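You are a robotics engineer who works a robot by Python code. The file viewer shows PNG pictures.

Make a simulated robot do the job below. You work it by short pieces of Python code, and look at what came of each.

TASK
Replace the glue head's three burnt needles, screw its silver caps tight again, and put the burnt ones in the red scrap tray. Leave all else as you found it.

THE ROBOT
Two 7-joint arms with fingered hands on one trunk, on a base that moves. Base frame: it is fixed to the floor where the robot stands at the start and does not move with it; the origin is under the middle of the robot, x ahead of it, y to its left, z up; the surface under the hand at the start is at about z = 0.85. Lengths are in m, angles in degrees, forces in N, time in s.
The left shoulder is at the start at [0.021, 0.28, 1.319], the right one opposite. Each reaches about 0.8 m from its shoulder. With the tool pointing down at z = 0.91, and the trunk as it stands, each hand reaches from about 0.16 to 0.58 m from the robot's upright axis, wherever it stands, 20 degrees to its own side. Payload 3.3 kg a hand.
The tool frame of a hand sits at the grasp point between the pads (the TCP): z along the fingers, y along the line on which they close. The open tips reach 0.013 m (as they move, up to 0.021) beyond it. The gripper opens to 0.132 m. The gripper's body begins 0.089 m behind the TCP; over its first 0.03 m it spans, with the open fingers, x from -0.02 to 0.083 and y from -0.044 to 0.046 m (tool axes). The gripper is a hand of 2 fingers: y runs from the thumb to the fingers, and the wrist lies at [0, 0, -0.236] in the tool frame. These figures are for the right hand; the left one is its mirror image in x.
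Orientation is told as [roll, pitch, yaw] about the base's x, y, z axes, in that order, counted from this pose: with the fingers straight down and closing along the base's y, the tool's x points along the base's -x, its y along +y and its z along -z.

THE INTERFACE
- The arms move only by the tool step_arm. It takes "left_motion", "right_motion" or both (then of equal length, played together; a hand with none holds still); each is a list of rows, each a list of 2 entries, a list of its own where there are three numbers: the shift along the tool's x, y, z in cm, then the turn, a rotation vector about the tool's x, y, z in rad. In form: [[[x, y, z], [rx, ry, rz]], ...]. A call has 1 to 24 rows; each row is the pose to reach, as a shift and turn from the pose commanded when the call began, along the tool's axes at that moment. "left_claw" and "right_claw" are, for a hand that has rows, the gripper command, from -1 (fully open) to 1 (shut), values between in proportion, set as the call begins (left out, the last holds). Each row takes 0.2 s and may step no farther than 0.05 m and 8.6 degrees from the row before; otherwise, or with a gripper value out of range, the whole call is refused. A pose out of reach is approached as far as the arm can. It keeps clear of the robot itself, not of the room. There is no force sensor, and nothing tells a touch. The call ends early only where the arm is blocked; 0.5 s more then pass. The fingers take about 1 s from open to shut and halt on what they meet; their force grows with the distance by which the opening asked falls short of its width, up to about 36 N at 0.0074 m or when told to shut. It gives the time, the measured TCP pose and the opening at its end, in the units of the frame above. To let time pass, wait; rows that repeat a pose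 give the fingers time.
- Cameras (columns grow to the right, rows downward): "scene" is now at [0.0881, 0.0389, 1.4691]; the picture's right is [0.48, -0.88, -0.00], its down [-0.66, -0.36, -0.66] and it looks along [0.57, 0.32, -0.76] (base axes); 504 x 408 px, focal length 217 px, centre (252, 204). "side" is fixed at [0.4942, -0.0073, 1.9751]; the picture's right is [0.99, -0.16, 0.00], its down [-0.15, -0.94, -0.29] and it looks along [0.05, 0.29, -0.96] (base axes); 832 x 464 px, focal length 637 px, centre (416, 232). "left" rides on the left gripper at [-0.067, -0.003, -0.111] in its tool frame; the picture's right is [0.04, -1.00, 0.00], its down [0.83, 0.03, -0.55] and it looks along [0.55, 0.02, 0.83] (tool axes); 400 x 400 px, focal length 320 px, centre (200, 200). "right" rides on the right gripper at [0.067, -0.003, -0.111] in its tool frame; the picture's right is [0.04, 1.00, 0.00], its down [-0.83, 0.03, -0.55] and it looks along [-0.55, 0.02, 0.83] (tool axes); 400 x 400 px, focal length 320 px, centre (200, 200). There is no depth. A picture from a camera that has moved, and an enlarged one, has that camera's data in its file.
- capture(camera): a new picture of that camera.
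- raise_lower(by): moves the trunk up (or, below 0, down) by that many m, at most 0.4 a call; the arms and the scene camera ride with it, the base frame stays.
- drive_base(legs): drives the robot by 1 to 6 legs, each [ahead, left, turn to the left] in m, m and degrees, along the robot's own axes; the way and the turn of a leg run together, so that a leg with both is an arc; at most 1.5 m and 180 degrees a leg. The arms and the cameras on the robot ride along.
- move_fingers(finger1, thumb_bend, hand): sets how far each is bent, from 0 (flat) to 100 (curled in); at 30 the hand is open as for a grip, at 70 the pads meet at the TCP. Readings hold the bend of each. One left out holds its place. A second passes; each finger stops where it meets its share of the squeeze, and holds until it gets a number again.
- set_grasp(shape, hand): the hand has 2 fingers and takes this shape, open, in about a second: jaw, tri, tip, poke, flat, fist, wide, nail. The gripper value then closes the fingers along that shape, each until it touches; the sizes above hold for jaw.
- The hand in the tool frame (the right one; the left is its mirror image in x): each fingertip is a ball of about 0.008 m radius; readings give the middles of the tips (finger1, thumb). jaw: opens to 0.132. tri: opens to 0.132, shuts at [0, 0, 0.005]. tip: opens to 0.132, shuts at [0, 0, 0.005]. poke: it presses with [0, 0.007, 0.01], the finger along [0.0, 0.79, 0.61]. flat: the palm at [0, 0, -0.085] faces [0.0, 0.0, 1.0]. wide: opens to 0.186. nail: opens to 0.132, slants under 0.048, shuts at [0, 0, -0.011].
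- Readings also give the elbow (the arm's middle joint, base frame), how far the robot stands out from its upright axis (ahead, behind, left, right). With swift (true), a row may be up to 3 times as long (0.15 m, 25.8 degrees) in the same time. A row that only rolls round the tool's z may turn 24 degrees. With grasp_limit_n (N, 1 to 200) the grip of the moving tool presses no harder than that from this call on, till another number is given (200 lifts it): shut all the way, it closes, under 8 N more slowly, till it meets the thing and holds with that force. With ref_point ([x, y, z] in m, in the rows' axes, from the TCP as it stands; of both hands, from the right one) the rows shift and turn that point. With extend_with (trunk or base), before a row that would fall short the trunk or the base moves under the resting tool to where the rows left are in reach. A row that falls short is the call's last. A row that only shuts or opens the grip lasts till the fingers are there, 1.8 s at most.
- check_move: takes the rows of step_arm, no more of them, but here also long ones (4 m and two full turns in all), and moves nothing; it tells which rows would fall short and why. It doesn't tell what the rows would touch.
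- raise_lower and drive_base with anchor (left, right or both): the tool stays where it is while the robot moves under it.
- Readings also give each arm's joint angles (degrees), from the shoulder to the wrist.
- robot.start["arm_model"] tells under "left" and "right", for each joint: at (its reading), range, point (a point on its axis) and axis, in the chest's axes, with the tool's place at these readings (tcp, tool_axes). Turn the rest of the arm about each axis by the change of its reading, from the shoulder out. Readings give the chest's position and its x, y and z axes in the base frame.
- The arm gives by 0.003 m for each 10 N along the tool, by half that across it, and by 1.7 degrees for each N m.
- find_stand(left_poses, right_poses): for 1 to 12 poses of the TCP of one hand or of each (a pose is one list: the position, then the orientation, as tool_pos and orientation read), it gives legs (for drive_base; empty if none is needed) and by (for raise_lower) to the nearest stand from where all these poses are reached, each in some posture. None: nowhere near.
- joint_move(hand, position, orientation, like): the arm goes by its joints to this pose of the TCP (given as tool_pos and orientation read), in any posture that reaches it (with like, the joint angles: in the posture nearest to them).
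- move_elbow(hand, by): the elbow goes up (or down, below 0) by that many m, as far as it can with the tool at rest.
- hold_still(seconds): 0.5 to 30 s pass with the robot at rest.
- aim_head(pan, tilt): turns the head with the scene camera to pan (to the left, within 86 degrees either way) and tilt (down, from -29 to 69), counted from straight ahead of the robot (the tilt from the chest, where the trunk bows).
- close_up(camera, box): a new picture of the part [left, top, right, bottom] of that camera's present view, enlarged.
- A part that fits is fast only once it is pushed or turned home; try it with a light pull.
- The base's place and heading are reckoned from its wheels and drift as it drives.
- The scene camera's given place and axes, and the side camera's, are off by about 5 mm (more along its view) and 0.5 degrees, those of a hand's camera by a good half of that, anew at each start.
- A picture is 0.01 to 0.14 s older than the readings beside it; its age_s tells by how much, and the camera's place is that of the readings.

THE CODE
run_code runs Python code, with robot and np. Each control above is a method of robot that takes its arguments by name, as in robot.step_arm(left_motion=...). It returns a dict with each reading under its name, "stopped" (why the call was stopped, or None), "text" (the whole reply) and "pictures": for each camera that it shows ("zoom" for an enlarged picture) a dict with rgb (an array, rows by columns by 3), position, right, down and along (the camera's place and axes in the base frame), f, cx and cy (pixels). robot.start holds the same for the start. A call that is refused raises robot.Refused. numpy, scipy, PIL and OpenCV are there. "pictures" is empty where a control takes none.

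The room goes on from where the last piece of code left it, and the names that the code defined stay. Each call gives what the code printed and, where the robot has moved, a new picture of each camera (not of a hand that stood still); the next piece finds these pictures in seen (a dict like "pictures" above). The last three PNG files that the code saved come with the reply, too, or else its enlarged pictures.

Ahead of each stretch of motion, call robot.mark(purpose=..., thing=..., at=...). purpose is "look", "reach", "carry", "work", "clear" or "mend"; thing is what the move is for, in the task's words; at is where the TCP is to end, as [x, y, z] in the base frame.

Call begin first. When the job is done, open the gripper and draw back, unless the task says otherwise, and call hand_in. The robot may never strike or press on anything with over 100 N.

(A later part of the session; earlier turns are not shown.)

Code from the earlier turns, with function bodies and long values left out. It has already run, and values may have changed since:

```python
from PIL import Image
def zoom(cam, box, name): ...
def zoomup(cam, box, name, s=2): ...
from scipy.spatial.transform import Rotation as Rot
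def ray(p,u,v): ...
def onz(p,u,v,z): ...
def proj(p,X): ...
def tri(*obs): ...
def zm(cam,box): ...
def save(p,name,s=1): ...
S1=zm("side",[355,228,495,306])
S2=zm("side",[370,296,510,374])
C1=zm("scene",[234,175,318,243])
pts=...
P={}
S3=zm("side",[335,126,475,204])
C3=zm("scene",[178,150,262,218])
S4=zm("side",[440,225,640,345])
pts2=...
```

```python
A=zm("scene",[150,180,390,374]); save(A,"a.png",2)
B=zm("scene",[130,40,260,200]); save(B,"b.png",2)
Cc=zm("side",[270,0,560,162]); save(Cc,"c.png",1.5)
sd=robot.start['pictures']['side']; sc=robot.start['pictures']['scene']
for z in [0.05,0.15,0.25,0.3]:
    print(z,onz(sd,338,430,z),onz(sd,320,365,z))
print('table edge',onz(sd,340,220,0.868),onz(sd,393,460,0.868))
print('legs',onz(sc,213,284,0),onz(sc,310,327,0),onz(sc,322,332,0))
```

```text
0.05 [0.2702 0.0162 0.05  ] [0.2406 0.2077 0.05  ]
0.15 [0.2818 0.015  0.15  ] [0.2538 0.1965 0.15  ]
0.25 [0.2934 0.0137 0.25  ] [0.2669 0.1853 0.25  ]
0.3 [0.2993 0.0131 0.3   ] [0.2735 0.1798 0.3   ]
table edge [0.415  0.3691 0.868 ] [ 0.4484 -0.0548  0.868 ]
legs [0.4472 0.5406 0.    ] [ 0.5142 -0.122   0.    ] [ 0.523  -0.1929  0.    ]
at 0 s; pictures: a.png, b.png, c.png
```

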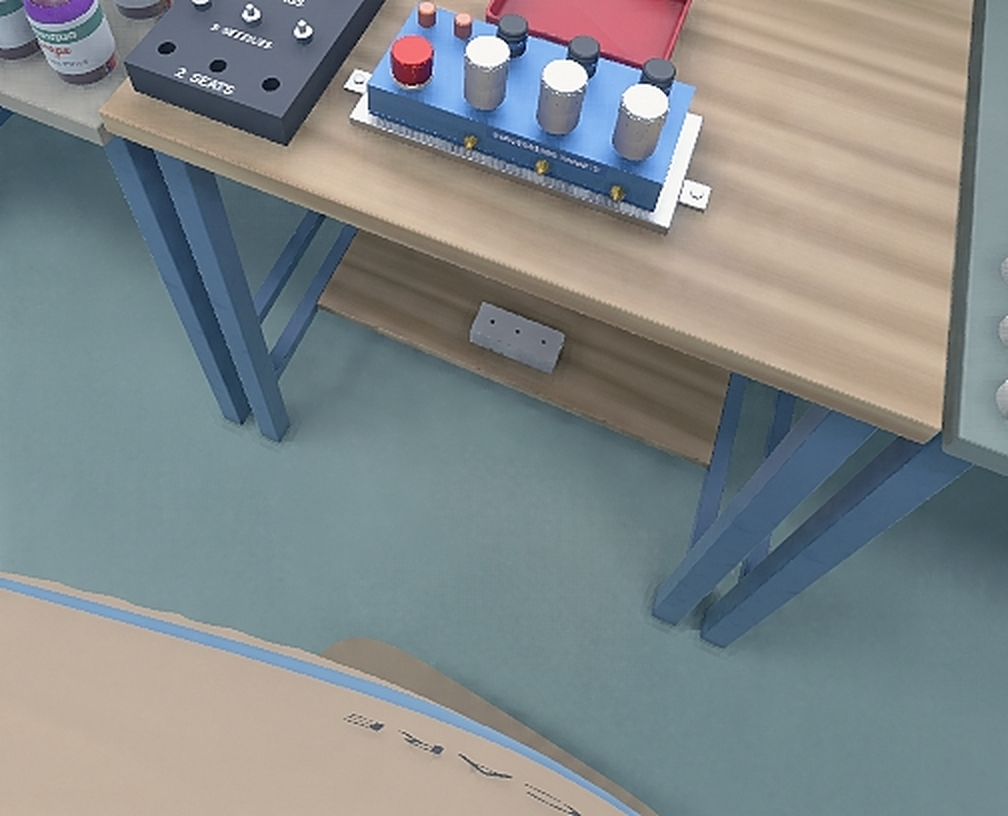

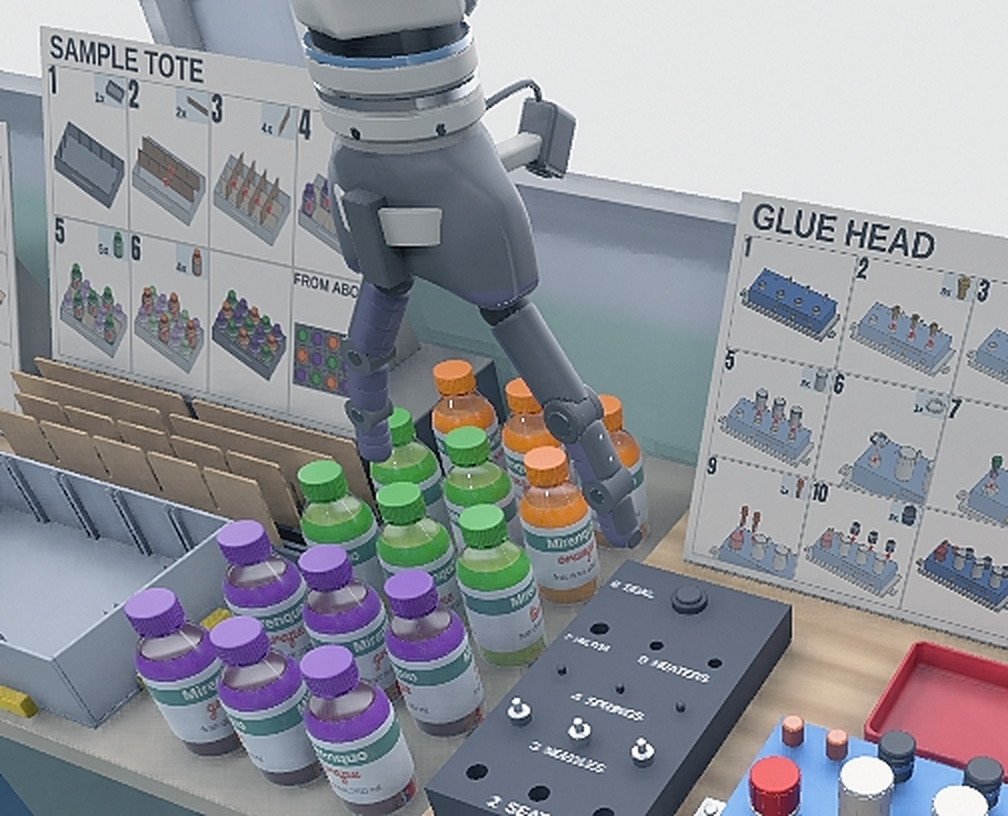

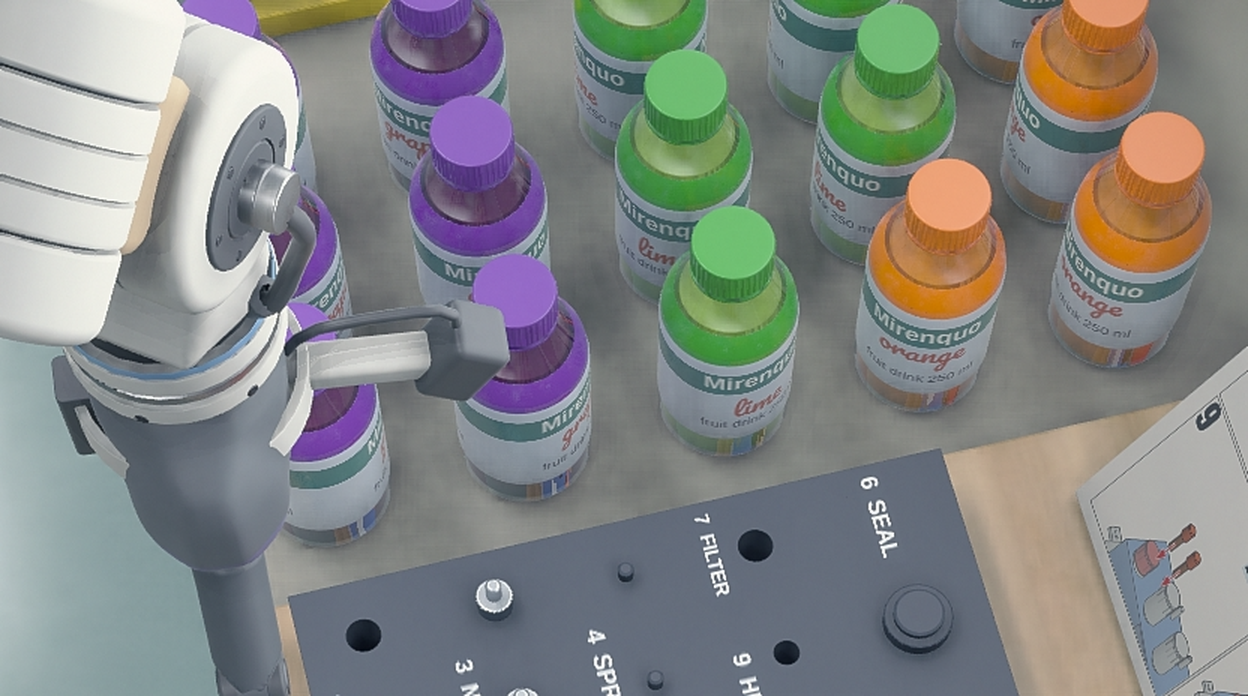

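```python
for nm,a,b in [('purple',(515,287),(411,586)),('green',(733,240),(482,520)),('orange',(949,193),(545,461))]:
    print(nm,tri((Cc,a[0]/1.5,a[1]/1.5),(B,b[0]/2,b[1]/2)))
AM=robot.start['arm_model']
def fk(q,hand='left'):
    m=AM[hand]; R=np.eye(3); t=np.zeros(3); js=[]
    for i in range(7):
        a=np.array(m['axis'][i]);a=a/np.linalg.norm(a);p=np.array(m['point'][i])
        js.append(R@p+t)
        Ri=Rot.from_rotvec(a*np.radians(q[i]-m['at'][i])).as_matrix()
        t=R@(p-Ri@p)+t; R=R@Ri
    return R@np.array(m['tcp'])+t, R@np.array(m['tool_axes']).T, js
R0=np.diag([-1.,1,-1])
def Rof(o): return Rot.from_euler('xyz',o,degrees=True).as_matrix()@R0
from scipy.optimize import least_squares
def ik(pos,R,q0,chest,hand='left',w=0.002,fix=None):
    rg=np.array(AM[hand]['range'])
    def f(q):
        p,Rr,_=fk(q,hand)
        r=[(p+chest-pos)*1000, Rot.from_matrix(Rr@R.T).as_rotvec()*300, w*(q-q0)[:6]]
        if fix: r.append([q[fix[0]]-fix[1]])
        return np.concatenate(r)
    s=least_squares(f,np.clip(q0,rg[:,0]+.1,rg[:,1]-.1),bounds=(rg[:,0],rg[:,1]))
    p,Rr,js=fk(s.x,hand)
    return s.x,np.linalg.norm(p+chest-pos),np.degrees(np.linalg.norm(Rot.from_matrix(Rr@R.T).as_rotvec())),js[3]+chest
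q0=np.array(AM['left']['at'])
for ch in [(0.125,0,1.3176),(0.125,0,1.22),(0.125,0.05,1.22),(0.125,0.0,1.15)]:
    print(ch)
    for nm,p in [('cap1',[.531,.2256,.96]),('cap3',[.542,.104,.96]),('n1',[.516,.497,.92]),('peg1',[.573,.5,.92]),('scrap',[.68,.21,.90]),('park',[.56,0.0,.91]),('hi',[.53,.3,1.05])]:
        q,e,a,el=ik(np.array(p),Rof([0,0,90]),q0+[0,0,0,0,0,0,90],np.array(ch))
        print('  ',nm,np.round(q),round(e,4),round(a,1),el)
```

```text
purple (array([0.5443, 0.6079, 0.9735]), [0.003922056474522993, 0.003922056474522962])
green (array([0.6374, 0.6165, 0.9729]), [0.00475903888115294, 0.0047590388811530725])
orange (array([0.7307, 0.6246, 0.9735]), [0.005460327540311737, 0.005460327540311762])
(0.125, 0, 1.3176)
   cap1 [ 102.   21. -126.   92.  -59.   11.  -20.] 0.0 0.0 [0.4166 0.3636 1.3622]
   cap3 [  99.   -0. -123.   75.  -60.   17.  -12.] 0.0 0.0 [0.4293 0.2539 1.3513]
   n1 [  99.   51. -136.   74.  -54.   16.  -65.] 0.0 0.0 [0.3385 0.4943 1.3298]
   peg1 [  91.   37. -137.   48.  -54.   30.  -71.] 0.0 0.0 [0.383  0.4418 1.3049]
   scrap [  82.   -6. -147.   21.  -48.   44.  -39.] 0.0204 3.6 [0.4213 0.2329 1.2545]
   park [  87.  -23. -132.   41.  -56.   27.  -16.] 0.0097 1.8 [0.3986 0.1468 1.2893]
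   hi [ 116.   34. -126.   97.  -67.   19.  -29.] 0.0 0.0 [0.3755 0.4221 1.4176]
(0.125, 0, 1.22)
   cap1 [ 115.   23. -122.   96.  -66.   21.  -19.] 0.0 0.0 [0.3968 0.3715 1.3264]
   cap3 [ 112.    2. -118.   80.  -66.   27.  -12.] 0.0 0.0 [0.415  0.2629 1.3185]
   n1 [ 116.   53. -137.   80.  -67.   19.  -66.] 0.0 0.0 [0.3184 0.5024 1.2856]
   peg1 [ 107.   40. -138.   55.  -66.   31.  -74.] 0.0 0.0 [0.3706 0.4526 1.2709]
   scrap [  94.   -6. -147.   27.  -57.   51.  -42.] 0.012 2.3 [0.4285 0.2329 1.2194]
   park [ 103.  -23. -131.   49.  -59.   38.  -11.] 0.0029 0.6 [0.3966 0.1465 1.2633]
   hi [ 128.   32. -123.   94.  -77.   31.  -34.] 0.0 0.0 [0.3529 0.4134 1.3705]
(0.125, 0.05, 1.22)
   cap1 [ 114.   15. -119.   93.  -66.   22.  -14.] 0.0 0.0 [0.4079 0.382  1.3257]
   cap3 [ 111.   -8. -119.   70.  -66.   31.  -10.] 0.0 0.0 [0.4097 0.2636 1.3121]
   n1 [ 116.   51. -135.   89.  -66.   17.  -55.] 0.0 0.0 [0.327  0.5433 1.2916]
   peg1 [ 109.   40. -134.   67.  -66.   26.  -63.] 0.0 0.0 [0.3704 0.4997 1.2805]
   scrap [  94.  -11. -147.   27.  -55.   51.  -36.] 0.0161 3.1 [0.4233 0.258  1.2197]
   park [ 101.  -23. -121.   49.  -64.   29.  -12.] 0.0227 4.4 [0.3963 0.1938 1.2564]
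   hi [ 127.   25. -120.   94.  -75.   32.  -26.] 0.0 0.0 [0.3666 0.4331 1.3742]
(0.125, 0.0, 1.15)
   cap1 [ 124.   22. -119.   94.  -73.   30.  -22.] 0.0 0.0 [0.3786 0.3684 1.295 ]
   cap3 [ 120.    1. -116.   78.  -72.   35.  -15.] 0.0 0.0 [0.3971 0.2599 1.2887]
   n1 [ 126.   52. -137.   79.  -77.   24.  -69.] 0.0 0.0 [0.3097 0.497  1.2491]
   peg1 [ 116.   37. -141.   53.  -74.   37.  -79.] 0.0 0.0 [0.3669 0.4423 1.2383]
   scrap [ 103.   -6. -147.   31.  -62.   55.  -45.] 0.0125 2.5 [0.4254 0.2348 1.1953]
   park [ 116.  -23. -135.   55.  -52.   50.   -4.] 0.0019 0.4 [0.3823 0.1477 1.2473]
   hi [ 136.   27. -126.   85.  -84.   41.  -42.] 0.0 0.0 [0.3371 0.3904 1.3366]
at 0 s; pictures: none, as the robot has not moved
```

```python
def evalstand(bx,by,h,dz):
    Rb=Rot.from_euler('z',h,degrees=True).as_matrix()
    ch=np.array([bx,by,0])+Rb@np.array([0.011,0.004,0])+[0,0,1.3176+dz]
    print('stand',bx,by,h,dz)
    for nm,p in [('cap1',[.531,.2256,.96]),('cap3',[.542,.104,.96]),('n1',[.516,.497,.92]),('peg1',[.573,.5,.92]),('scrap',[.69,.21,.905]),('park',[.665,0.328,.91]),('hi',[.53,.3,1.05])]:
        pp=Rb.T@(np.array(p)-ch)
        q,e,a,el=ik(pp,Rb.T@Rof([0,0,95]),q0+[0,0,0,0,0,0,90],np.zeros(3))
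        print('  ',nm,np.round(q),round(e,4),round(a,1),Rb@el+ch)
evalstand(0.16,0,0,0)
evalstand(0.155,0,-10,0)
evalstand(0.155,0,-15,-0.06)
for z in [0.15,0.2,0.3]:
    print('shelf',onz(A,318/2,305/2,z),onz(A,708/2,465/2,z))
print('legs',onz(A,672/2,622/2,0),onz(A,655/2,612/2,0),onz(A,720/2,648/2,0),onz(A,280/2,443/2,0))
```

```text
stand 0.16 0 0 0
   cap1 [ 103.   24. -125.  106.  -59.    5.   -6.] 0.0 0.0 [0.4566 0.3828 1.3678]
   cap3 [ 101.    2. -121.   90.  -59.   11.    3.] 0.0 0.0 [0.4751 0.2717 1.3597]
   n1 [ 104.   59. -139.   89.  -54.    8.  -56.] 0.0 0.0 [0.35   0.5252 1.3388]
   peg1 [  98.   49. -135.   70.  -54.   18.  -60.] 0.0 0.0 [0.3929 0.4903 1.3267]
   scrap [  82.   -7. -147.   23.  -51.   45.  -34.] 0.0016 0.3 [0.467  0.2311 1.2579]
   park [  90.   17. -134.   48.  -54.   28.  -44.] 0.0 0.0 [0.4705 0.3477 1.299 ]
   hi [ 119.   38. -126.  112.  -67.   15.  -15.] 0.0 0.0 [0.4047 0.4471 1.4235]
stand 0.155 0 -10 0
   cap1 [ 106.   38. -129.  118.  -59.   -1.    0.] 0.0 0.0 [0.4927 0.392  1.3708]
   cap3 [ 102.   15. -123.  104.  -59.    5.   12.] 0.0 0.0 [0.5183 0.2774 1.3661]
   n1 [ 116.   80. -146.   97.  -60.    1.  -60.] 0.0 0.0 [0.3487 0.5423 1.3272]
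   peg1 [ 107.   68. -142.   82.  -54.   11.  -60.] 0.0 0.0 [0.4007 0.512  1.3338]
   scrap [  91.   17. -131.   57.  -54.   22.  -29.] 0.0 0.0 [0.5214 0.2907 1.3039]
   park [  95.   37. -132.   70.  -53.   16.  -38.] 0.0 0.0 [0.4987 0.3899 1.3204]
   hi [ 126.   54. -131.  124.  -70.   11.  -10.] 0.0 0.0 [0.429  0.4657 1.4162]
stand 0.155 0 -15 -0.06
   cap1 [ 119.   47. -129.  129.  -65.    5.    7.] 0.0 0.0 [0.495  0.4061 1.3481]
   cap3 [ 112.   23. -120.  115.  -63.   10.   19.] 0.0 0.0 [0.5302 0.288  1.351 ]
   n1 [ 101.   96. -108.  104.  -84.   -3.  -62.] 0.0 0.0 [0.3252 0.5511 1.2491]
   peg1 [ 127.   83. -141.   90.  -76.    4.  -65.] 0.0 0.0 [0.3798 0.5311 1.2722]
   scrap [ 102.   30. -130.   75.  -59.   18.  -23.] 0.0 0.0 [0.5384 0.3219 1.2956]
   park [ 108.   49. -135.   85.  -60.   14.  -35.] 0.0 0.0 [0.5019 0.4151 1.3038]
   hi [ 141.   62. -129.  131.  -82.   21.   -8.] 0.0 0.0 [0.4254 0.477  1.3689]
shelf [0.6267 0.5386 0.15  ] [ 0.6809 -0.0874  0.15  ]
shelf [0.6063 0.5196 0.2   ] [ 0.6585 -0.0826  0.2   ]
shelf [0.5654 0.4817 0.3   ] [ 0.6135 -0.073   0.3   ]
legs [ 0.5093 -0.1236  0.    ] [ 0.5098 -0.0981  0.    ] [ 0.5106 -0.1932  0.    ] [0.4517 0.5135 0.    ]
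at 0 s; pictures: none, as the robot has not moved
```

```python
robot.mark(purpose="reach", thing="glue head's first silver cap", at=[0.531,0.2256,0.963])
r=robot.drive_base(legs=[[0.15,0,-8]])
print(r['text'])
r=robot.aim_head(pan=44,tilt=55)
print(r['text'])
```

```text
t: 2.3
left_tool_pos: [0.6364, 0.3161, 1.1702]
left_orientation: [0.0, 0.1, -8.1]
left_width: 0.1318
left_shape: jaw
left_bend: [30.0, 30.0]
left_fingertips: [[0.0005, 0.0736, 0.0051], [-0.0003, -0.0748, 0.005]]
left_joint angles: [131.3, 35.3, -130.7, 77.7, -83.9, 34.4, -147.6]
left_elbow: [0.4302, 0.3864, 1.4674]
right_tool_pos: [0.5405, -0.5011, 1.1639]
right_orientation: [-0.1, 0.2, -8.0]
right_width: 0.1321
right_shape: jaw
right_bend: [30.0, 30.0]
right_fingertips: [[0.0001, 0.0729, 0.005], [0.0004, -0.0741, 0.0045]]
right_joint angles: [132.5, 2.7, 136.8, 75.8, 51.8, 52.0, 101.4]
right_elbow: [0.3562, -0.3535, 1.5017]
trunk travel left (down, up): [-0.6, 0.161]
robot x, y, heading: [0.1537, -0.0119, -8.1]
stands out: [0.526, 0.292, 0.507, 0.517]
chest position: [0.1589, -0.0105, 1.3181]
chest axes: [[0.9904, -0.1377, -0.0096], [0.1377, 0.9905, -0.0001], [0.0095, -0.0012, 1.0]]
head pan, tilt: [28.7, 48.8]
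t: 3.5
left_tool_pos: [0.6354, 0.3147, 1.1705]
left_orientation: [0.0, 0.1, -8.0]
left_width: 0.1318
left_shape: jaw
left_bend: [30.0, 30.0]
left_fingertips: [[0.0005, 0.0736, 0.0051], [-0.0003, -0.0748, 0.005]]
left_joint angles: [131.3, 35.4, -130.7, 77.8, -83.9, 34.4, -147.6]
left_elbow: [0.4302, 0.3864, 1.4674]
right_tool_pos: [0.541, -0.5, 1.1638]
right_orientation: [-0.1, 0.1, -8.0]
right_width: 0.1321
right_shape: jaw
right_bend: [30.0, 30.0]
right_fingertips: [[0.0001, 0.0729, 0.005], [0.0004, -0.0741, 0.0045]]
right_joint angles: [132.6, 2.7, 136.8, 75.8, 51.8, 52.0, 101.4]
right_elbow: [0.3574, -0.3552, 1.4977]
trunk travel left (down, up): [-0.6, 0.161]
robot x, y, heading: [0.1535, -0.0119, -8.1]
stands out: [0.525, 0.292, 0.507, 0.516]
chest position: [0.1594, -0.0115, 1.3182]
chest axes: [[0.9904, -0.1376, -0.009], [0.1377, 0.9905, -0.0002], [0.009, -0.001, 1.0]]
head pan, tilt: [44.1, 55.1]
at 3 s; pictures: scene, right, left, side
```

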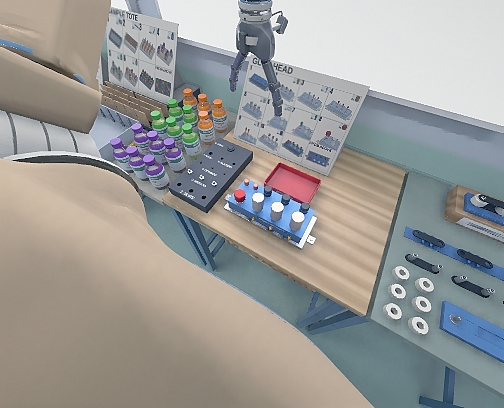

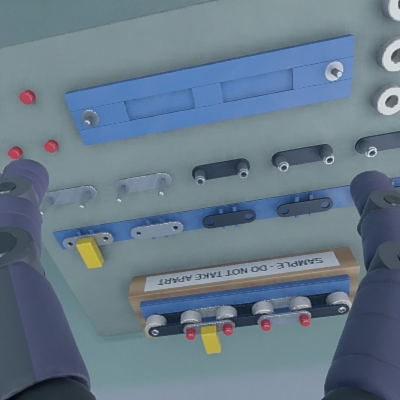

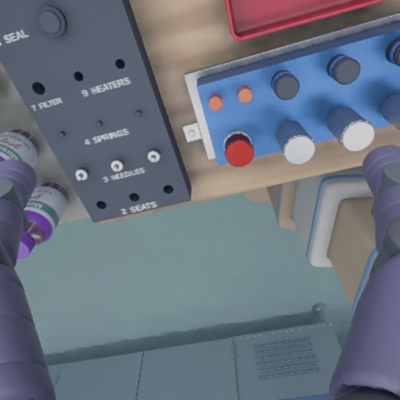

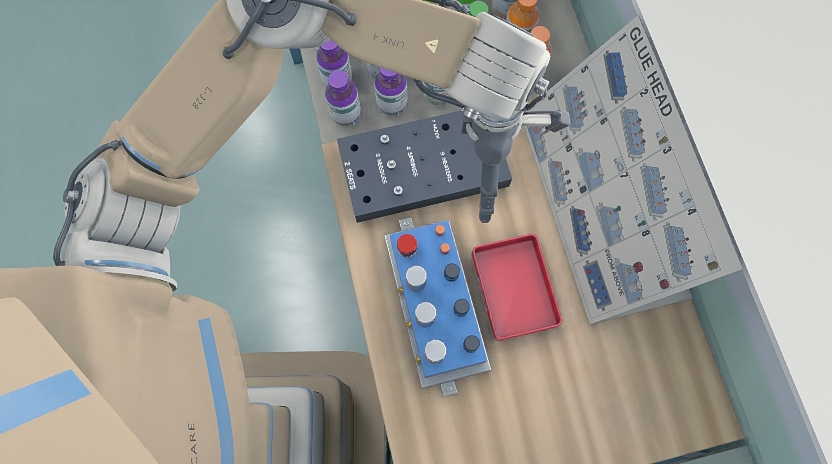

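```python
last=r
def info(r):
    print(r['t'],r['stopped'],'pos',r['left_tool_pos'],'ori',r['left_orientation'],'w',r['left_width'],'tips',r['left_fingertips'],'q',r['left_joint angles'])
rr=robot.capture(camera='left'); print(rr.keys()); 
print({k:v for k,v in rr['pictures']['left'].items() if k!='rgb'})
print(rr['text'])
L0a=zm('left',[200,40,400,240]); save(L0a,'a.png',2)
L0b=zm('left',[20,50,190,220]); save(L0b,'b.png',2)
C5=zm('scene',[220,170,320,251]); save(C5,'c.png',2)
C6=zm('scene',[166,140,256,213])
print({k:v for k,v in L0a.items() if k!='rgb'})
```

```text
dict_keys(['stopped', 'text', 'taken', 'pictures'])
{'position': array([0.7019, 0.3045, 1.2811]), 'right': array([-0.1768, -0.9843, -0.0005]), 'down': array([-0.8204,  0.147 ,  0.5526]), 'along': array([-0.5439,  0.0982, -0.8335]), 'f': 320.5, 'cx': 200.0, 'cy': 200.0, 'age_s': 0.041}
taken
{'position': array([0.7019, 0.3045, 1.2811]), 'right': array([-0.1768, -0.9843, -0.0005]), 'down': array([-0.8204,  0.147 ,  0.5526]), 'along': array([-0.5439,  0.0982, -0.8335]), 'f': 640.9, 'cx': 0.0, 'cy': 320.0, 'age_s': 0.041}
at 3 s; pictures: a.png, b.png, c.png
```

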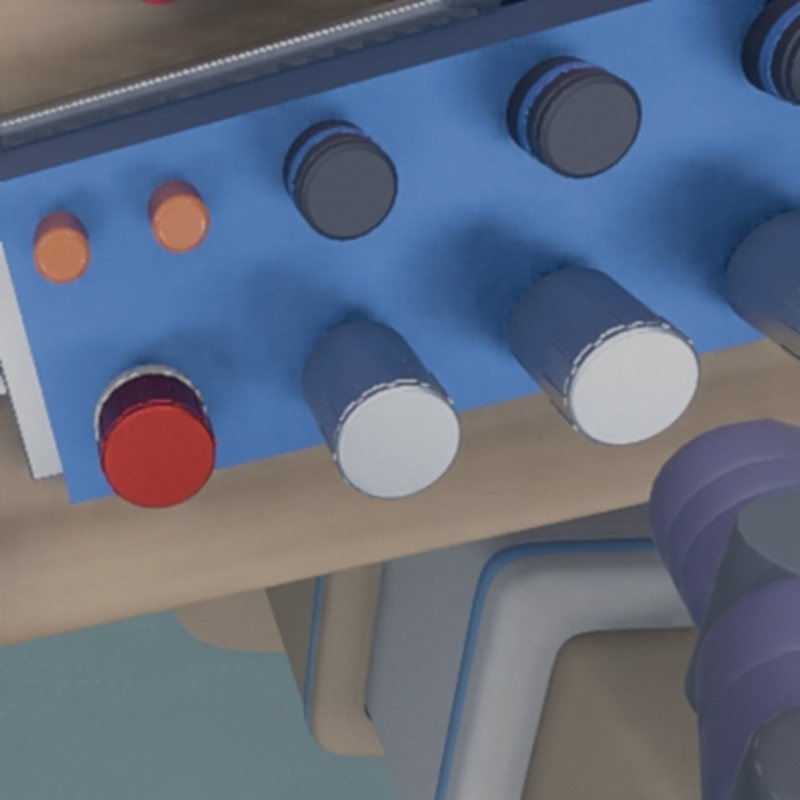

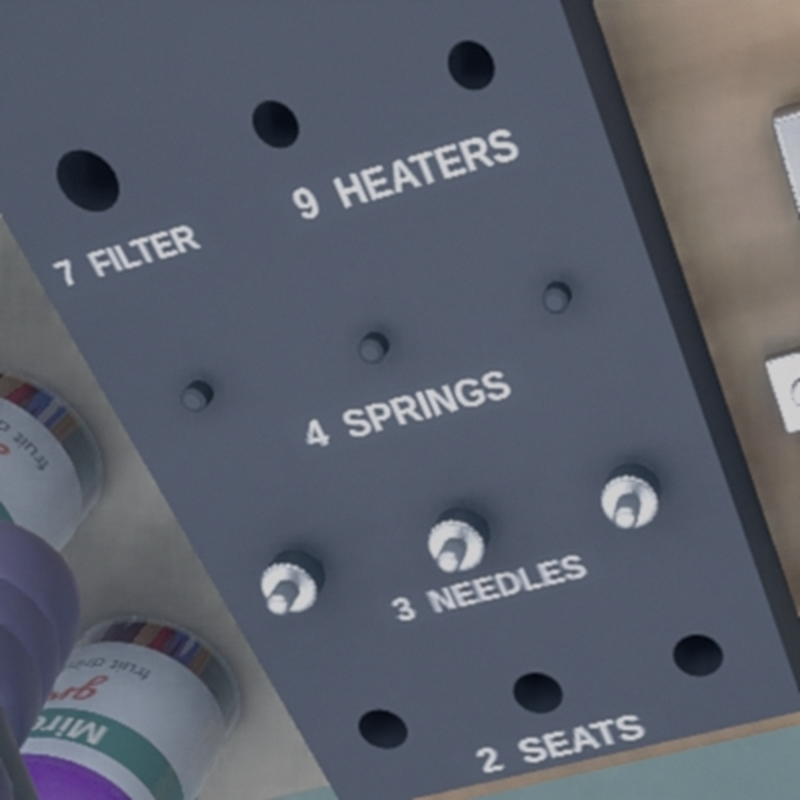

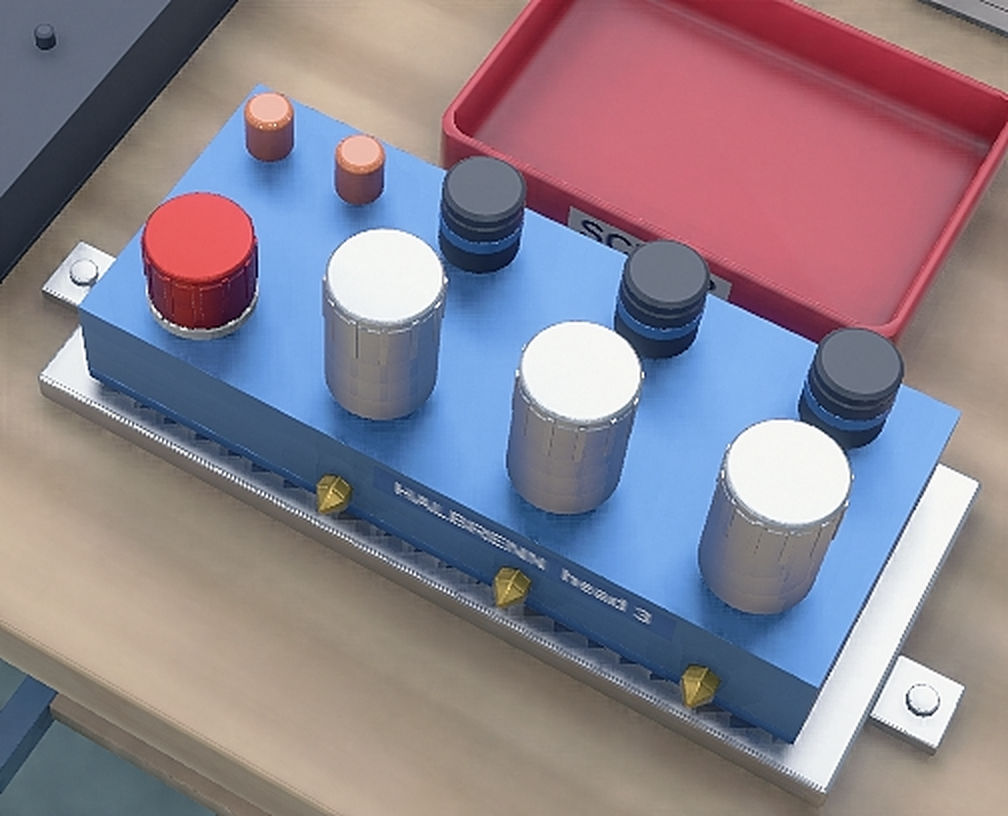

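```python
OBS=[]  # (camtype, viewid, pic, name, u, v)
def strip(p): return {k:v for k,v in p.items() if k!='rgb'}
def add(cam,view,p,s,**kw):
    for k,(u,v) in kw.items(): OBS.append((cam,view,strip(p),k,u/s,v/s))
for D in (pts,pts2):
    for k,(a,b) in D.items():
        if k in('plateFL','scrapFL','scrapBR','noz3'): continue
        OBS.append(('side','s0',strip(a[0]),k,a[1],a[2])); OBS.append(('scene','c0',strip(b[0]),k,b[1],b[2]))
add('left','l0',L0a,2,red=(158,454),cap1=(398,442),cap2=(634,386),blk1=(348,192),blk2=(589,129),or1=(62,254),or2=(180,223),cornerFL=(71,503))
add('left','l0',L0b,2,heat1=(275,124),heat2=(471,65),peg1=(194,399),peg2=(372,350),peg3=(556,299),n1tip=(279,603),n2tip=(449,560),n3tip=(626,517),h1=(383,729),h2=(538,692),h3=(698,655))
add('scene','c1',C5,2,red=(199,237),cap1=(386,275),cap2=(580,370),cap3=(787,470),blk1=(484,186),blk2=(666,271),blk3=(859,361),or2=(360,151),or1=(268,106),cornerFL=(79,306),cornerBR=(961,412),peg3=(44,30))
P['or1']=P['or2']+[-0.003,0.032,0]
def axes(p): return np.array([p['right'],p['down'],p['along']],float).T
def corr(p,m,v=None):
    Rm=axes(p); U,_,Vt=np.linalg.svd(Rm); Rm=U@Vt
    pos=np.array(p['position'])+Rm@m[:3]; Rm=Rm@Rot.from_rotvec(m[3:]).as_matrix()
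    if v is not None:
        pos=pos+v[:3]; Rm=Rot.from_rotvec(v[3:]).as_matrix()@Rm
    q=dict(p); q.update(position=pos,right=Rm[:,0],down=Rm[:,1],along=Rm[:,2]); return q
MOUNT={c:np.zeros(6) for c in('side','scene','left')}; VIEW={}
EXTRA=[]
LEVEL=[['cap1','cap2','cap3'],['blk1','blk2','blk3'],['h1','h2','h3','heat1','heat2','trayc'],['cornerFL','cornerBR'],['peg1','peg2','peg3'],['n1tip','n2tip','n3tip'],['or1','or2']]
def ba(verbose=True):
    names=sorted({o[3] for o in OBS}); views=sorted({o[1] for o in OBS}); cams=['side','scene','left']
    for n in names:
        if n not in P:
            oo=[o for o in OBS if o[3]==n]
            P[n]=tri(*[(corr(o[2],MOUNT[o[0]]),o[4],o[5]) for o in oo])[0] if len(oo)>1 else onz(oo[0][2],oo[0][4],oo[0][5],0.93)
    x0=np.concatenate([MOUNT[c] for c in cams]+[VIEW.get(v,np.zeros(6)) for v in views]+[P[n] for n in names])
    ci=np.array([cams.index(o[0]) for o in OBS]); vi=np.array([views.index(o[1]) for o in OBS]); ni=np.array([names.index(o[3]) for o in OBS])
    Rs=[]
    for o in OBS:
        U,_,Vt=np.linalg.svd(axes(o[2])); Rs.append(U@Vt)
    Rs=np.array(Rs); ps=np.array([o[2]['position'] for o in OBS]); f=np.array([o[2]['f'] for o in OBS])
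    uv=np.array([[(o[4]-o[2]['cx']),(o[5]-o[2]['cy'])] for o in OBS])
    ms=np.array([[.007]*3+[.01]*3,[.005]*3+[.009]*3,[.003]*3+[.005]*3])
    vs=np.array([[.006,.006,.001,.001,.001,.006] if v=='c0' else [.0004]*3+[.0008]*3 for v in views])
    def un(x): return x[:18].reshape(3,6),x[18:18+6*len(views)].reshape(-1,6),x[18+6*len(views):].reshape(-1,3)
    def px(x):
        M,V,X=un(x)
        pos=ps+np.einsum('nij,nj->ni',Rs,M[ci,:3])+V[vi,:3]
        Rm=Rot.from_rotvec(V[:,3:]).as_matrix()[vi]@Rs@Rot.from_rotvec(M[:,3:]).as_matrix()[ci]
        q=np.einsum('nji,nj->ni',Rm,X[ni]-pos)
        return q[:,:2]/q[:,2:]*f[:,None]-uv
    def res(x):
        M,V,X=un(x); D=dict(zip(names,X))
        lv=[(D[a][2]-D[g[0]][2])/0.0002 for g in LEVEL if g[0] in D for a in g[1:] if a in D]
        ex=[np.atleast_1d(e(D,M)) for e in EXTRA]
        return np.concatenate([px(x).ravel()/0.8,(M/ms).ravel(),(V/vs).ravel(),lv,((X-x0[18+6*len(views):].reshape(-1,3))/0.05).ravel()]+ex)
    s=least_squares(res,x0,x_scale=0.001,loss='soft_l1',f_scale=2.5)
    M,V,X=un(s.x); sd_=un(np.sqrt(np.diag(np.linalg.inv(s.jac.T@s.jac))))
    for i,c in enumerate(cams): MOUNT[c]=M[i]
    for i,v in enumerate(views): VIEW[v]=V[i]
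    for i,n in enumerate(names): P[n]=X[i]
    e=np.linalg.norm(px(s.x),axis=1)
    print('rms',np.sqrt((e**2).mean()),'worst',[(OBS[i][1],OBS[i][3],round(e[i],1)) for i in np.argsort(-e)[:6]])
    for i,c in enumerate(cams): print(c,M[i]*1000,'+-',sd_[0][i]*1000)
    if verbose:
        for i,n in enumerate(names):
            if verbose is True or n in verbose: print(n,X[i],'+-',np.round(sd_[2][i]*1000,1))
ba()
print(VIEW)
```

```text
rms 0.47360249747627825 worst [('l0', 'n3tip', np.float64(1.1)), ('l0', 'cornerFL', np.float64(1.1)), ('s0', 'n3tip', np.float64(1.1)), ('c0', 'trayc', np.float64(1.1)), ('c0', 'n3tip', np.float64(0.9)), ('c1', 'blk3', np.float64(0.8))]
side [-0.0401  0.8223  3.7329  2.7422  1.5529 -1.811 ] +- [3.8702 4.128  4.9559 3.8368 3.5412 3.9537]
scene [  3.9035  -0.9047  -0.7938 -14.6921   4.3191   0.673 ] +- [3.1743 3.2072 3.2672 3.2631 3.6132 3.5344]
left [-0.5796  2.2178 -0.6695 -1.0902 -2.1457  0.5059] +- [2.6209 2.7657 2.4673 3.77   3.8429 3.6166]
blk1 [0.5961 0.231  0.933 ] +- [2.7 2.7 4.1]
blk2 [0.6012 0.169  0.933 ] +- [2.7 2.7 4.1]
blk3 [0.6068 0.1075 0.9329] +- [2.8 2.8 4.1]
cap1 [0.5344 0.2251 0.96  ] +- [2.6 2.7 3.9]
cap2 [0.5396 0.1635 0.96  ] +- [2.6 2.7 3.9]
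cap3 [0.5449 0.1019 0.96  ] +- [2.7 2.8 3.9]
cornerBR [0.6287 0.0776 0.9036] +- [2.9 2.9 4.3]
cornerFL [0.5027 0.3177 0.9036] +- [2.7 2.9 4.3]
h1 [0.4628 0.4975 0.8923] +- [2.9 3.6 4.4]
h2 [0.4672 0.4456 0.8922] +- [2.9 3.4 4.4]
h3 [0.4717 0.3938 0.8923] +- [2.8 3.2 4.4]
heat1 [0.6406 0.4607 0.8923] +- [3.  3.5 4.4]
heat2 [0.6451 0.4087 0.8923] +- [2.9 3.2 4.4]
n1col [0.5206 0.5026 0.9016] +- [2.9 3.7 4.5]
n1tip [0.5205 0.5024 0.9118] +- [2.9 3.6 4.3]
n2tip [0.5252 0.4507 0.9118] +- [2.8 3.4 4.3]
n3col [0.5296 0.3995 0.8996] +- [2.8 3.2 4.4]
n3tip [0.5296 0.399  0.9118] +- [2.8 3.1 4.3]
or1 [0.5899 0.3087 0.9218] +- [2.7 2.9 4.2]
or2 [0.5924 0.2746 0.9217] +- [2.7 2.8 4.2]
peg1 [0.5782 0.5072 0.8987] +- [2.9 3.7 4.4]
peg2 [0.5827 0.4554 0.8987] +- [2.9 3.4 4.4]
peg3 [0.5873 0.4036 0.8987] +- [2.8 3.2 4.4]
plateBR [0.6379 0.065  0.8613] +- [2.9 3.  4.6]
red [0.5291 0.289  0.9333] +- [2.7 2.8 4.1]
trayc [0.433  0.5207 0.8922] +- [3.  3.8 4.4]
{'c0': array([ 0.0002,  0.0011,  0.    ,  0.    ,  0.0002, -0.0004]), 'c1': array([ 0.    , -0.    ,  0.    , -0.0001, -0.0001, -0.    ]), 'l0': array([-0.,  0.,  0.,  0.,  0., -0.]), 's0': array([ 0.,  0., -0.,  0., -0.,  0.])}
at 3 s; pictures: none, as the robot has not moved
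```

```python
from scipy.spatial.transform import Slerp
CMD={'p':np.array([0.6357,0.3151,1.1704]),'yaw':-8.05,'R':Rof([0,0.1,-8.05])}
LOG=[]
def claw(w): return float(np.clip(1-2*w/0.132,-1,1))
def send(poses,w=None,lim=None,quiet=False):
    """poses: list of (pos, yaw) or (pos, yaw, R)"""
    global last
    out=None
    for k in range(0,len(poses),24):
        ch=poses[k:k+24]; rows=[]
        for ps in ch:
            Rn=ps[2] if len(ps)>2 else Rof([0,0,ps[1]])
            d=CMD['R'].T@(np.array(ps[0])-CMD['p'])*100
            rv=Rot.from_matrix(CMD['R'].T@Rn).as_rotvec()
            rows.append([[float(x) for x in d],[float(x) for x in rv]])
        kw={}
        if k==0:
            if w is not None: kw['left_claw']=claw(w)
            if lim is not None: kw['grasp_limit_n']=lim
        out=robot.step_arm(left_motion=rows,**kw)
        CMD['p']=np.array(ch[-1][0],float); CMD['yaw']=ch[-1][1]; CMD['R']=Rn
        last=out; LOG.append((CMD['p'].copy(),CMD['yaw'],{k:v for k,v in out.items() if k!='pictures'}))
        if not quiet: rep(out)
        if out['stopped']:
            print('STOPPED',out['text']); raise RuntimeError('stopped')
    return out
def rep(o):
    print('t',o['t'],'cmd',CMD['p'],round(CMD['yaw'],1),'| err mm',np.round((np.array(o['left_tool_pos'])-CMD['p'])*1000,1),'ori',o['left_orientation'],'w',o['left_width'],'tips',o['left_fingertips'],'q',o['left_joint angles'])
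def ease(n):
    s=np.arange(1,n+1)/n
    return 0.5*s+0.5*(0.5-0.5*np.cos(np.pi*s))
def path(way,yaw=None,step=0.035,rstep=8.0,rad=0.03,nmin=1,yspan=(0,1)):
    """rounded polyline from the commanded pose through way; yaw changes over yspan of the way"""
    W=[CMD['p']]+[np.array(x,float) for x in way]; pts_=[W[0]]
    for i in range(1,len(W)-1):
        a,b,c=W[i-1],W[i],W[i+1]; la=np.linalg.norm(b-a); lc=np.linalg.norm(c-b)
        r_=rad[i-1] if hasattr(rad,'__len__') else rad
        p0=b+(a-b)/max(la,1e-9)*min(r_,la*(1 if i==1 else .5)); p2=b+(c-b)/max(lc,1e-9)*min(r_,lc*(1 if i==len(W)-2 else .5))
        for t in np.linspace(0,1,12): pts_.append((1-t)**2*p0+2*t*(1-t)*b+t*t*p2)
    pts_.append(W[-1]); pts_=np.array(pts_)
    cs=np.concatenate([[0],np.cumsum(np.linalg.norm(np.diff(pts_,axis=0),axis=1))]); Lg=cs[-1]
    y0=CMD['yaw']; y1=y0 if yaw is None else yaw
    n=max(nmin,int(np.ceil(1.3*Lg/step)),int(np.ceil(1.3*abs(y1-y0)/rstep/(yspan[1]-yspan[0]))))
    out=[]
    for s in ease(n):
        p=np.array([np.interp(s*Lg,cs,pts_[:,j]) for j in range(3)]) if Lg>1e-9 else W[-1]
        out.append((p,y0+(y1-y0)*np.clip((s-yspan[0])/(yspan[1]-yspan[0]),0,1)))
    return out
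robot.mark(purpose="reach", thing="first silver cap", at=[0.5344,0.2251,0.951])
pp=path([[0.5344,0.2251,1.07],[0.5344,0.2251,1.005]],yaw=-45,rad=0.05)
print(len(pp))
o=send(pp,w=0.058)
```

```text
9
t 6.3 cmd [0.5344 0.2251 1.005 ] -45.0 | err mm [-0.9 -0.3  1.5] ori [0.2, 0.1, -44.9] w 0.0576 tips [[0.001, 0.0369, 0.005], [-0.0004, -0.037, 0.0045]] q [113.8, 38.4, -126.3, 117.9, -63.2, 6.4, -141.8]
at 6 s; pictures: scene, left, side
```

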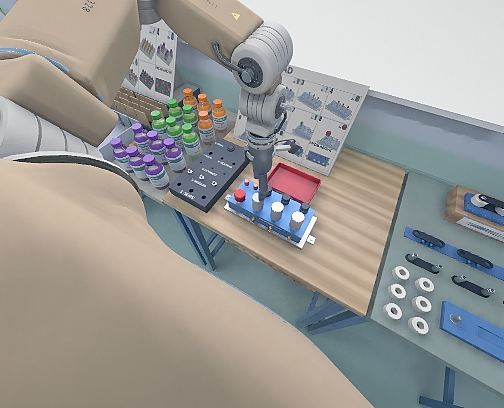

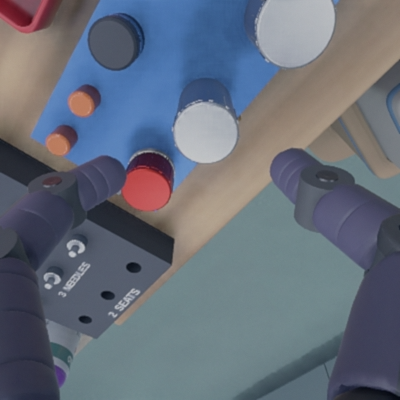

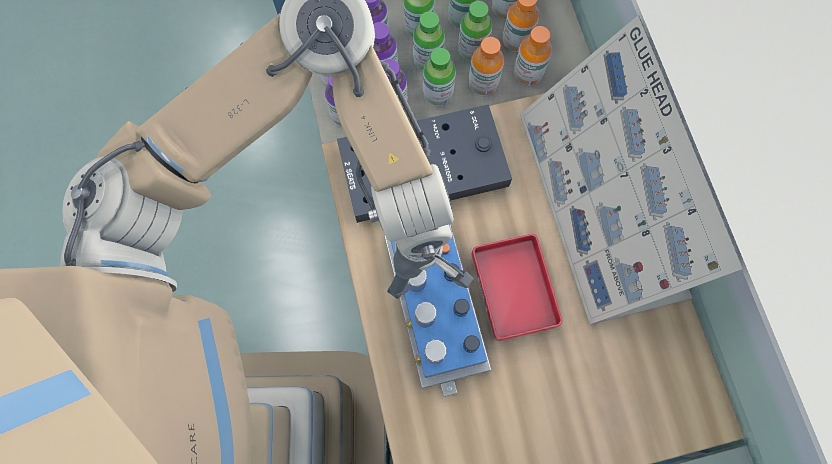

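```python
L1a=zm('left',[20,0,260,240]); save(L1a,'a.png',2)
L1b=zm('left',[30,210,170,350]); save(L1b,'b.png',2)
C7=zm('scene',[220,130,320,231]); save(C7,'c.png',2)
L1c=zm('left',[160,0,360,200])
for n in ['red','cap1','blk1','or1','or2']: print(n,2*proj(corr(L1a,MOUNT['left']),P[n]))
for n in ['n2tip','n3tip','h1','h2','h3']: print(n,2*proj(corr(L1b,MOUNT['left']),P[n]))
```

```text
red [402.1556 637.0426]
cap1 [594.2285 453.8852]
blk1 [282.7202 163.0624]
or1 [105.485  490.8408]
or2 [183.2024 357.2354]
n2tip [ 82.8164 443.6753]
n3tip [218.2685 262.1789]
h1 [299.3889 630.601 ]
h2 [426.3987 492.6347]
h3 [571.8733 334.5936]
at 6 s; pictures: a.png, b.png, c.png
```

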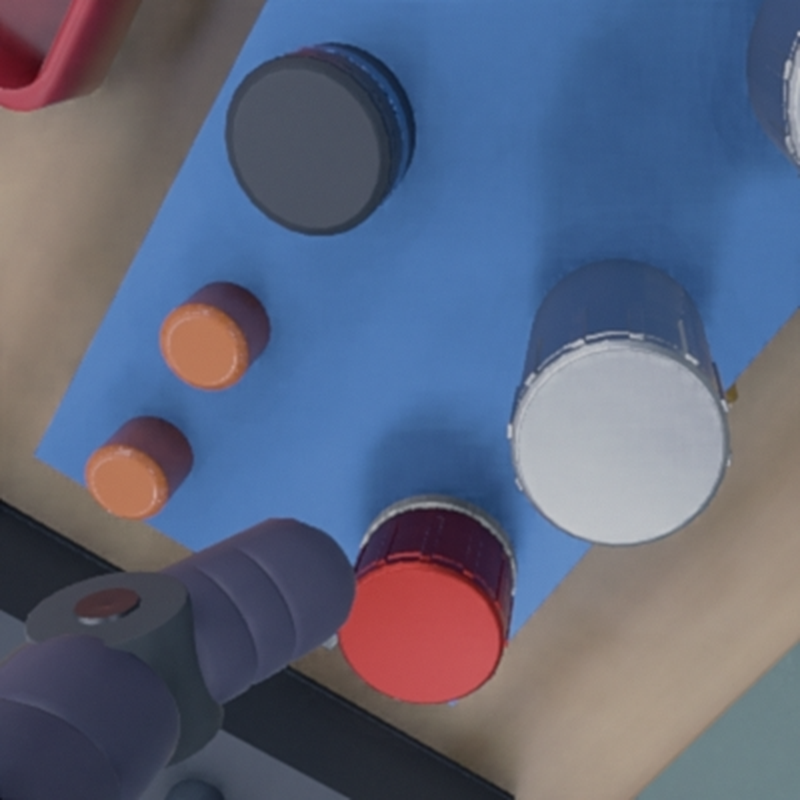

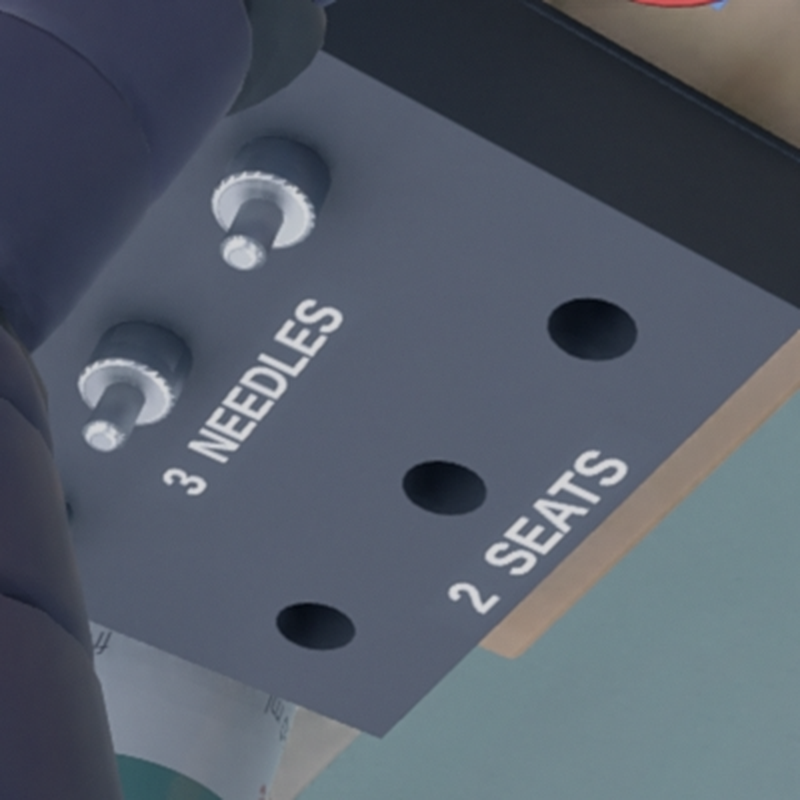

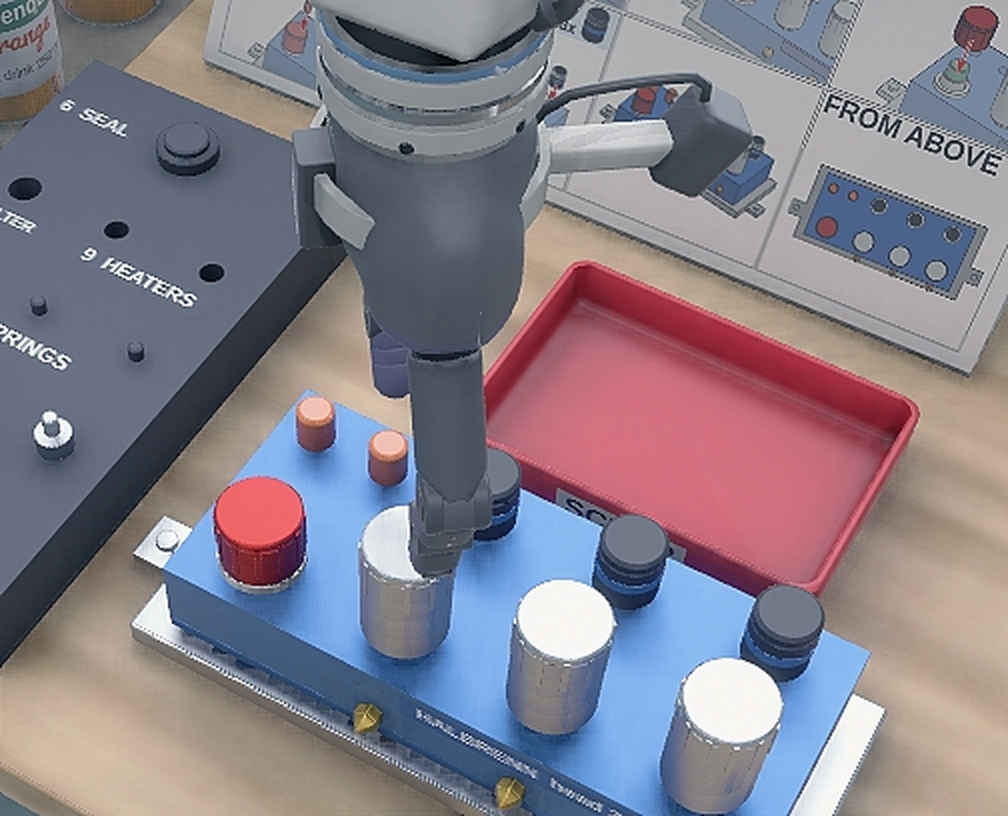

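```python
add('left','l1',L1a,2,red=(421,633),cap1=(620.5,446),blk1=(305,147),or1=(126,484),or2=(204,347),cornerBL=(35,457))
add('left','l1',L1b,2,n2tip=(103,437),n3tip=(242,254),h1=(315,626),h2=(444,488),h3=(592,329),trayc=(383,739),n3col=(263,210))
add('scene','c1',C5,2,cornerBL=(258,84))
LEVEL[3].append('cornerBL')
ba(['cap1','cap2','cap3','cornerFL','n3tip','n3col','h3'])
print(VIEW)
F1=zm('left',[70,130,150,210]); F2=zm('left',[250,125,330,205])
save(np.hstack([F1['rgb'],F2['rgb']]),'a.png',1.5)
def toolcam(p,o):
    """picture's camera in the tool frame of reading o"""
    Rt=Rof(o['left_orientation']); t=np.array(o['left_tool_pos'])
    q=dict(p); q.update(position=Rt.T@(p['position']-t),right=Rt.T@p['right'],down=Rt.T@p['down'],along=Rt.T@p['along']); return q
print(strip(toolcam(L1a,last)))
for F,tp in zip((F1,F2),last['left_fingertips']):
    for m in (np.zeros(6),MOUNT['left']):
        c=toolcam(corr(F,m),last); print(1.5*proj(c,tp), 1.5*c['f']*0.008/((np.array(tp)-c['position'])@c['along']))
```

```text
rms 0.5610981507706856 worst [('c0', 'n3col', np.float64(1.6)), ('s0', 'n3tip', np.float64(1.5)), ('l1', 'blk1', np.float64(1.3)), ('c1', 'or1', np.float64(1.1)), ('s0', 'blk1', np.float64(1.1)), ('l0', 'cornerFL', np.float64(1.1))]
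side [-3.1504 -0.1025  4.0842  0.7019 -0.5135 -2.7486] +- [3.5011 3.5342 3.8533 3.3378 3.2444 3.7421]
scene [  1.688    1.5569  -3.0618 -17.074    3.1807  -0.6428] +- [2.4725 2.6872 2.7193 3.0257 3.3888 3.3078]
left [-1.0225  5.7414  3.0644 -2.2163  1.5261  0.2747] +- [1.4457 2.3218 2.3164 2.5271 2.8765 3.4068]
cap1 [0.5291 0.2249 0.9595] +- [1.4 1.4 3.2]
cap2 [0.5344 0.1633 0.9595] +- [1.5 1.5 3.2]
cap3 [0.5397 0.1017 0.9595] +- [1.6 1.7 3.2]
cornerFL [0.4971 0.3173 0.903 ] +- [1.3 1.3 3.4]
h3 [0.466  0.3934 0.8915] +- [1.3 1.3 3.4]
n3col [0.5238 0.3987 0.9004] +- [1.4 1.4 3.4]
n3tip [0.5239 0.3987 0.9107] +- [1.3 1.3 3.4]
{'c0': array([ 0.0003,  0.0005,  0.0002,  0.    ,  0.0001, -0.0008]), 'c1': array([-0.    , -0.    , -0.    , -0.0001,  0.    ,  0.    ]), 'l0': array([-0.0001, -0.0002,  0.0002, -0.0001,  0.0002, -0.0001]), 's0': array([-0.,  0., -0.,  0., -0.,  0.]), 'l1': array([ 0.0001,  0.0002, -0.0002,  0.    , -0.0001,  0.0001])}
{'position': array([-0.0665, -0.0036, -0.109 ]), 'right': array([ 0.0402, -0.9992, -0.0009]), 'down': array([ 0.8329,  0.0339, -0.5524]), 'along': array([0.552 , 0.0214, 0.8336]), 'f': 534.1, 'cx': 300.0, 'cy': 333.3, 'age_s': 0.048}
[291.2156 427.382 ] 144.38372620610588
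[289.8465 313.7514] 147.87701247180138
[286.6522 400.1298] 147.45340104496086
[318.0032 282.3852] 150.9740426514025
at 6 s; pictures: a.png
```

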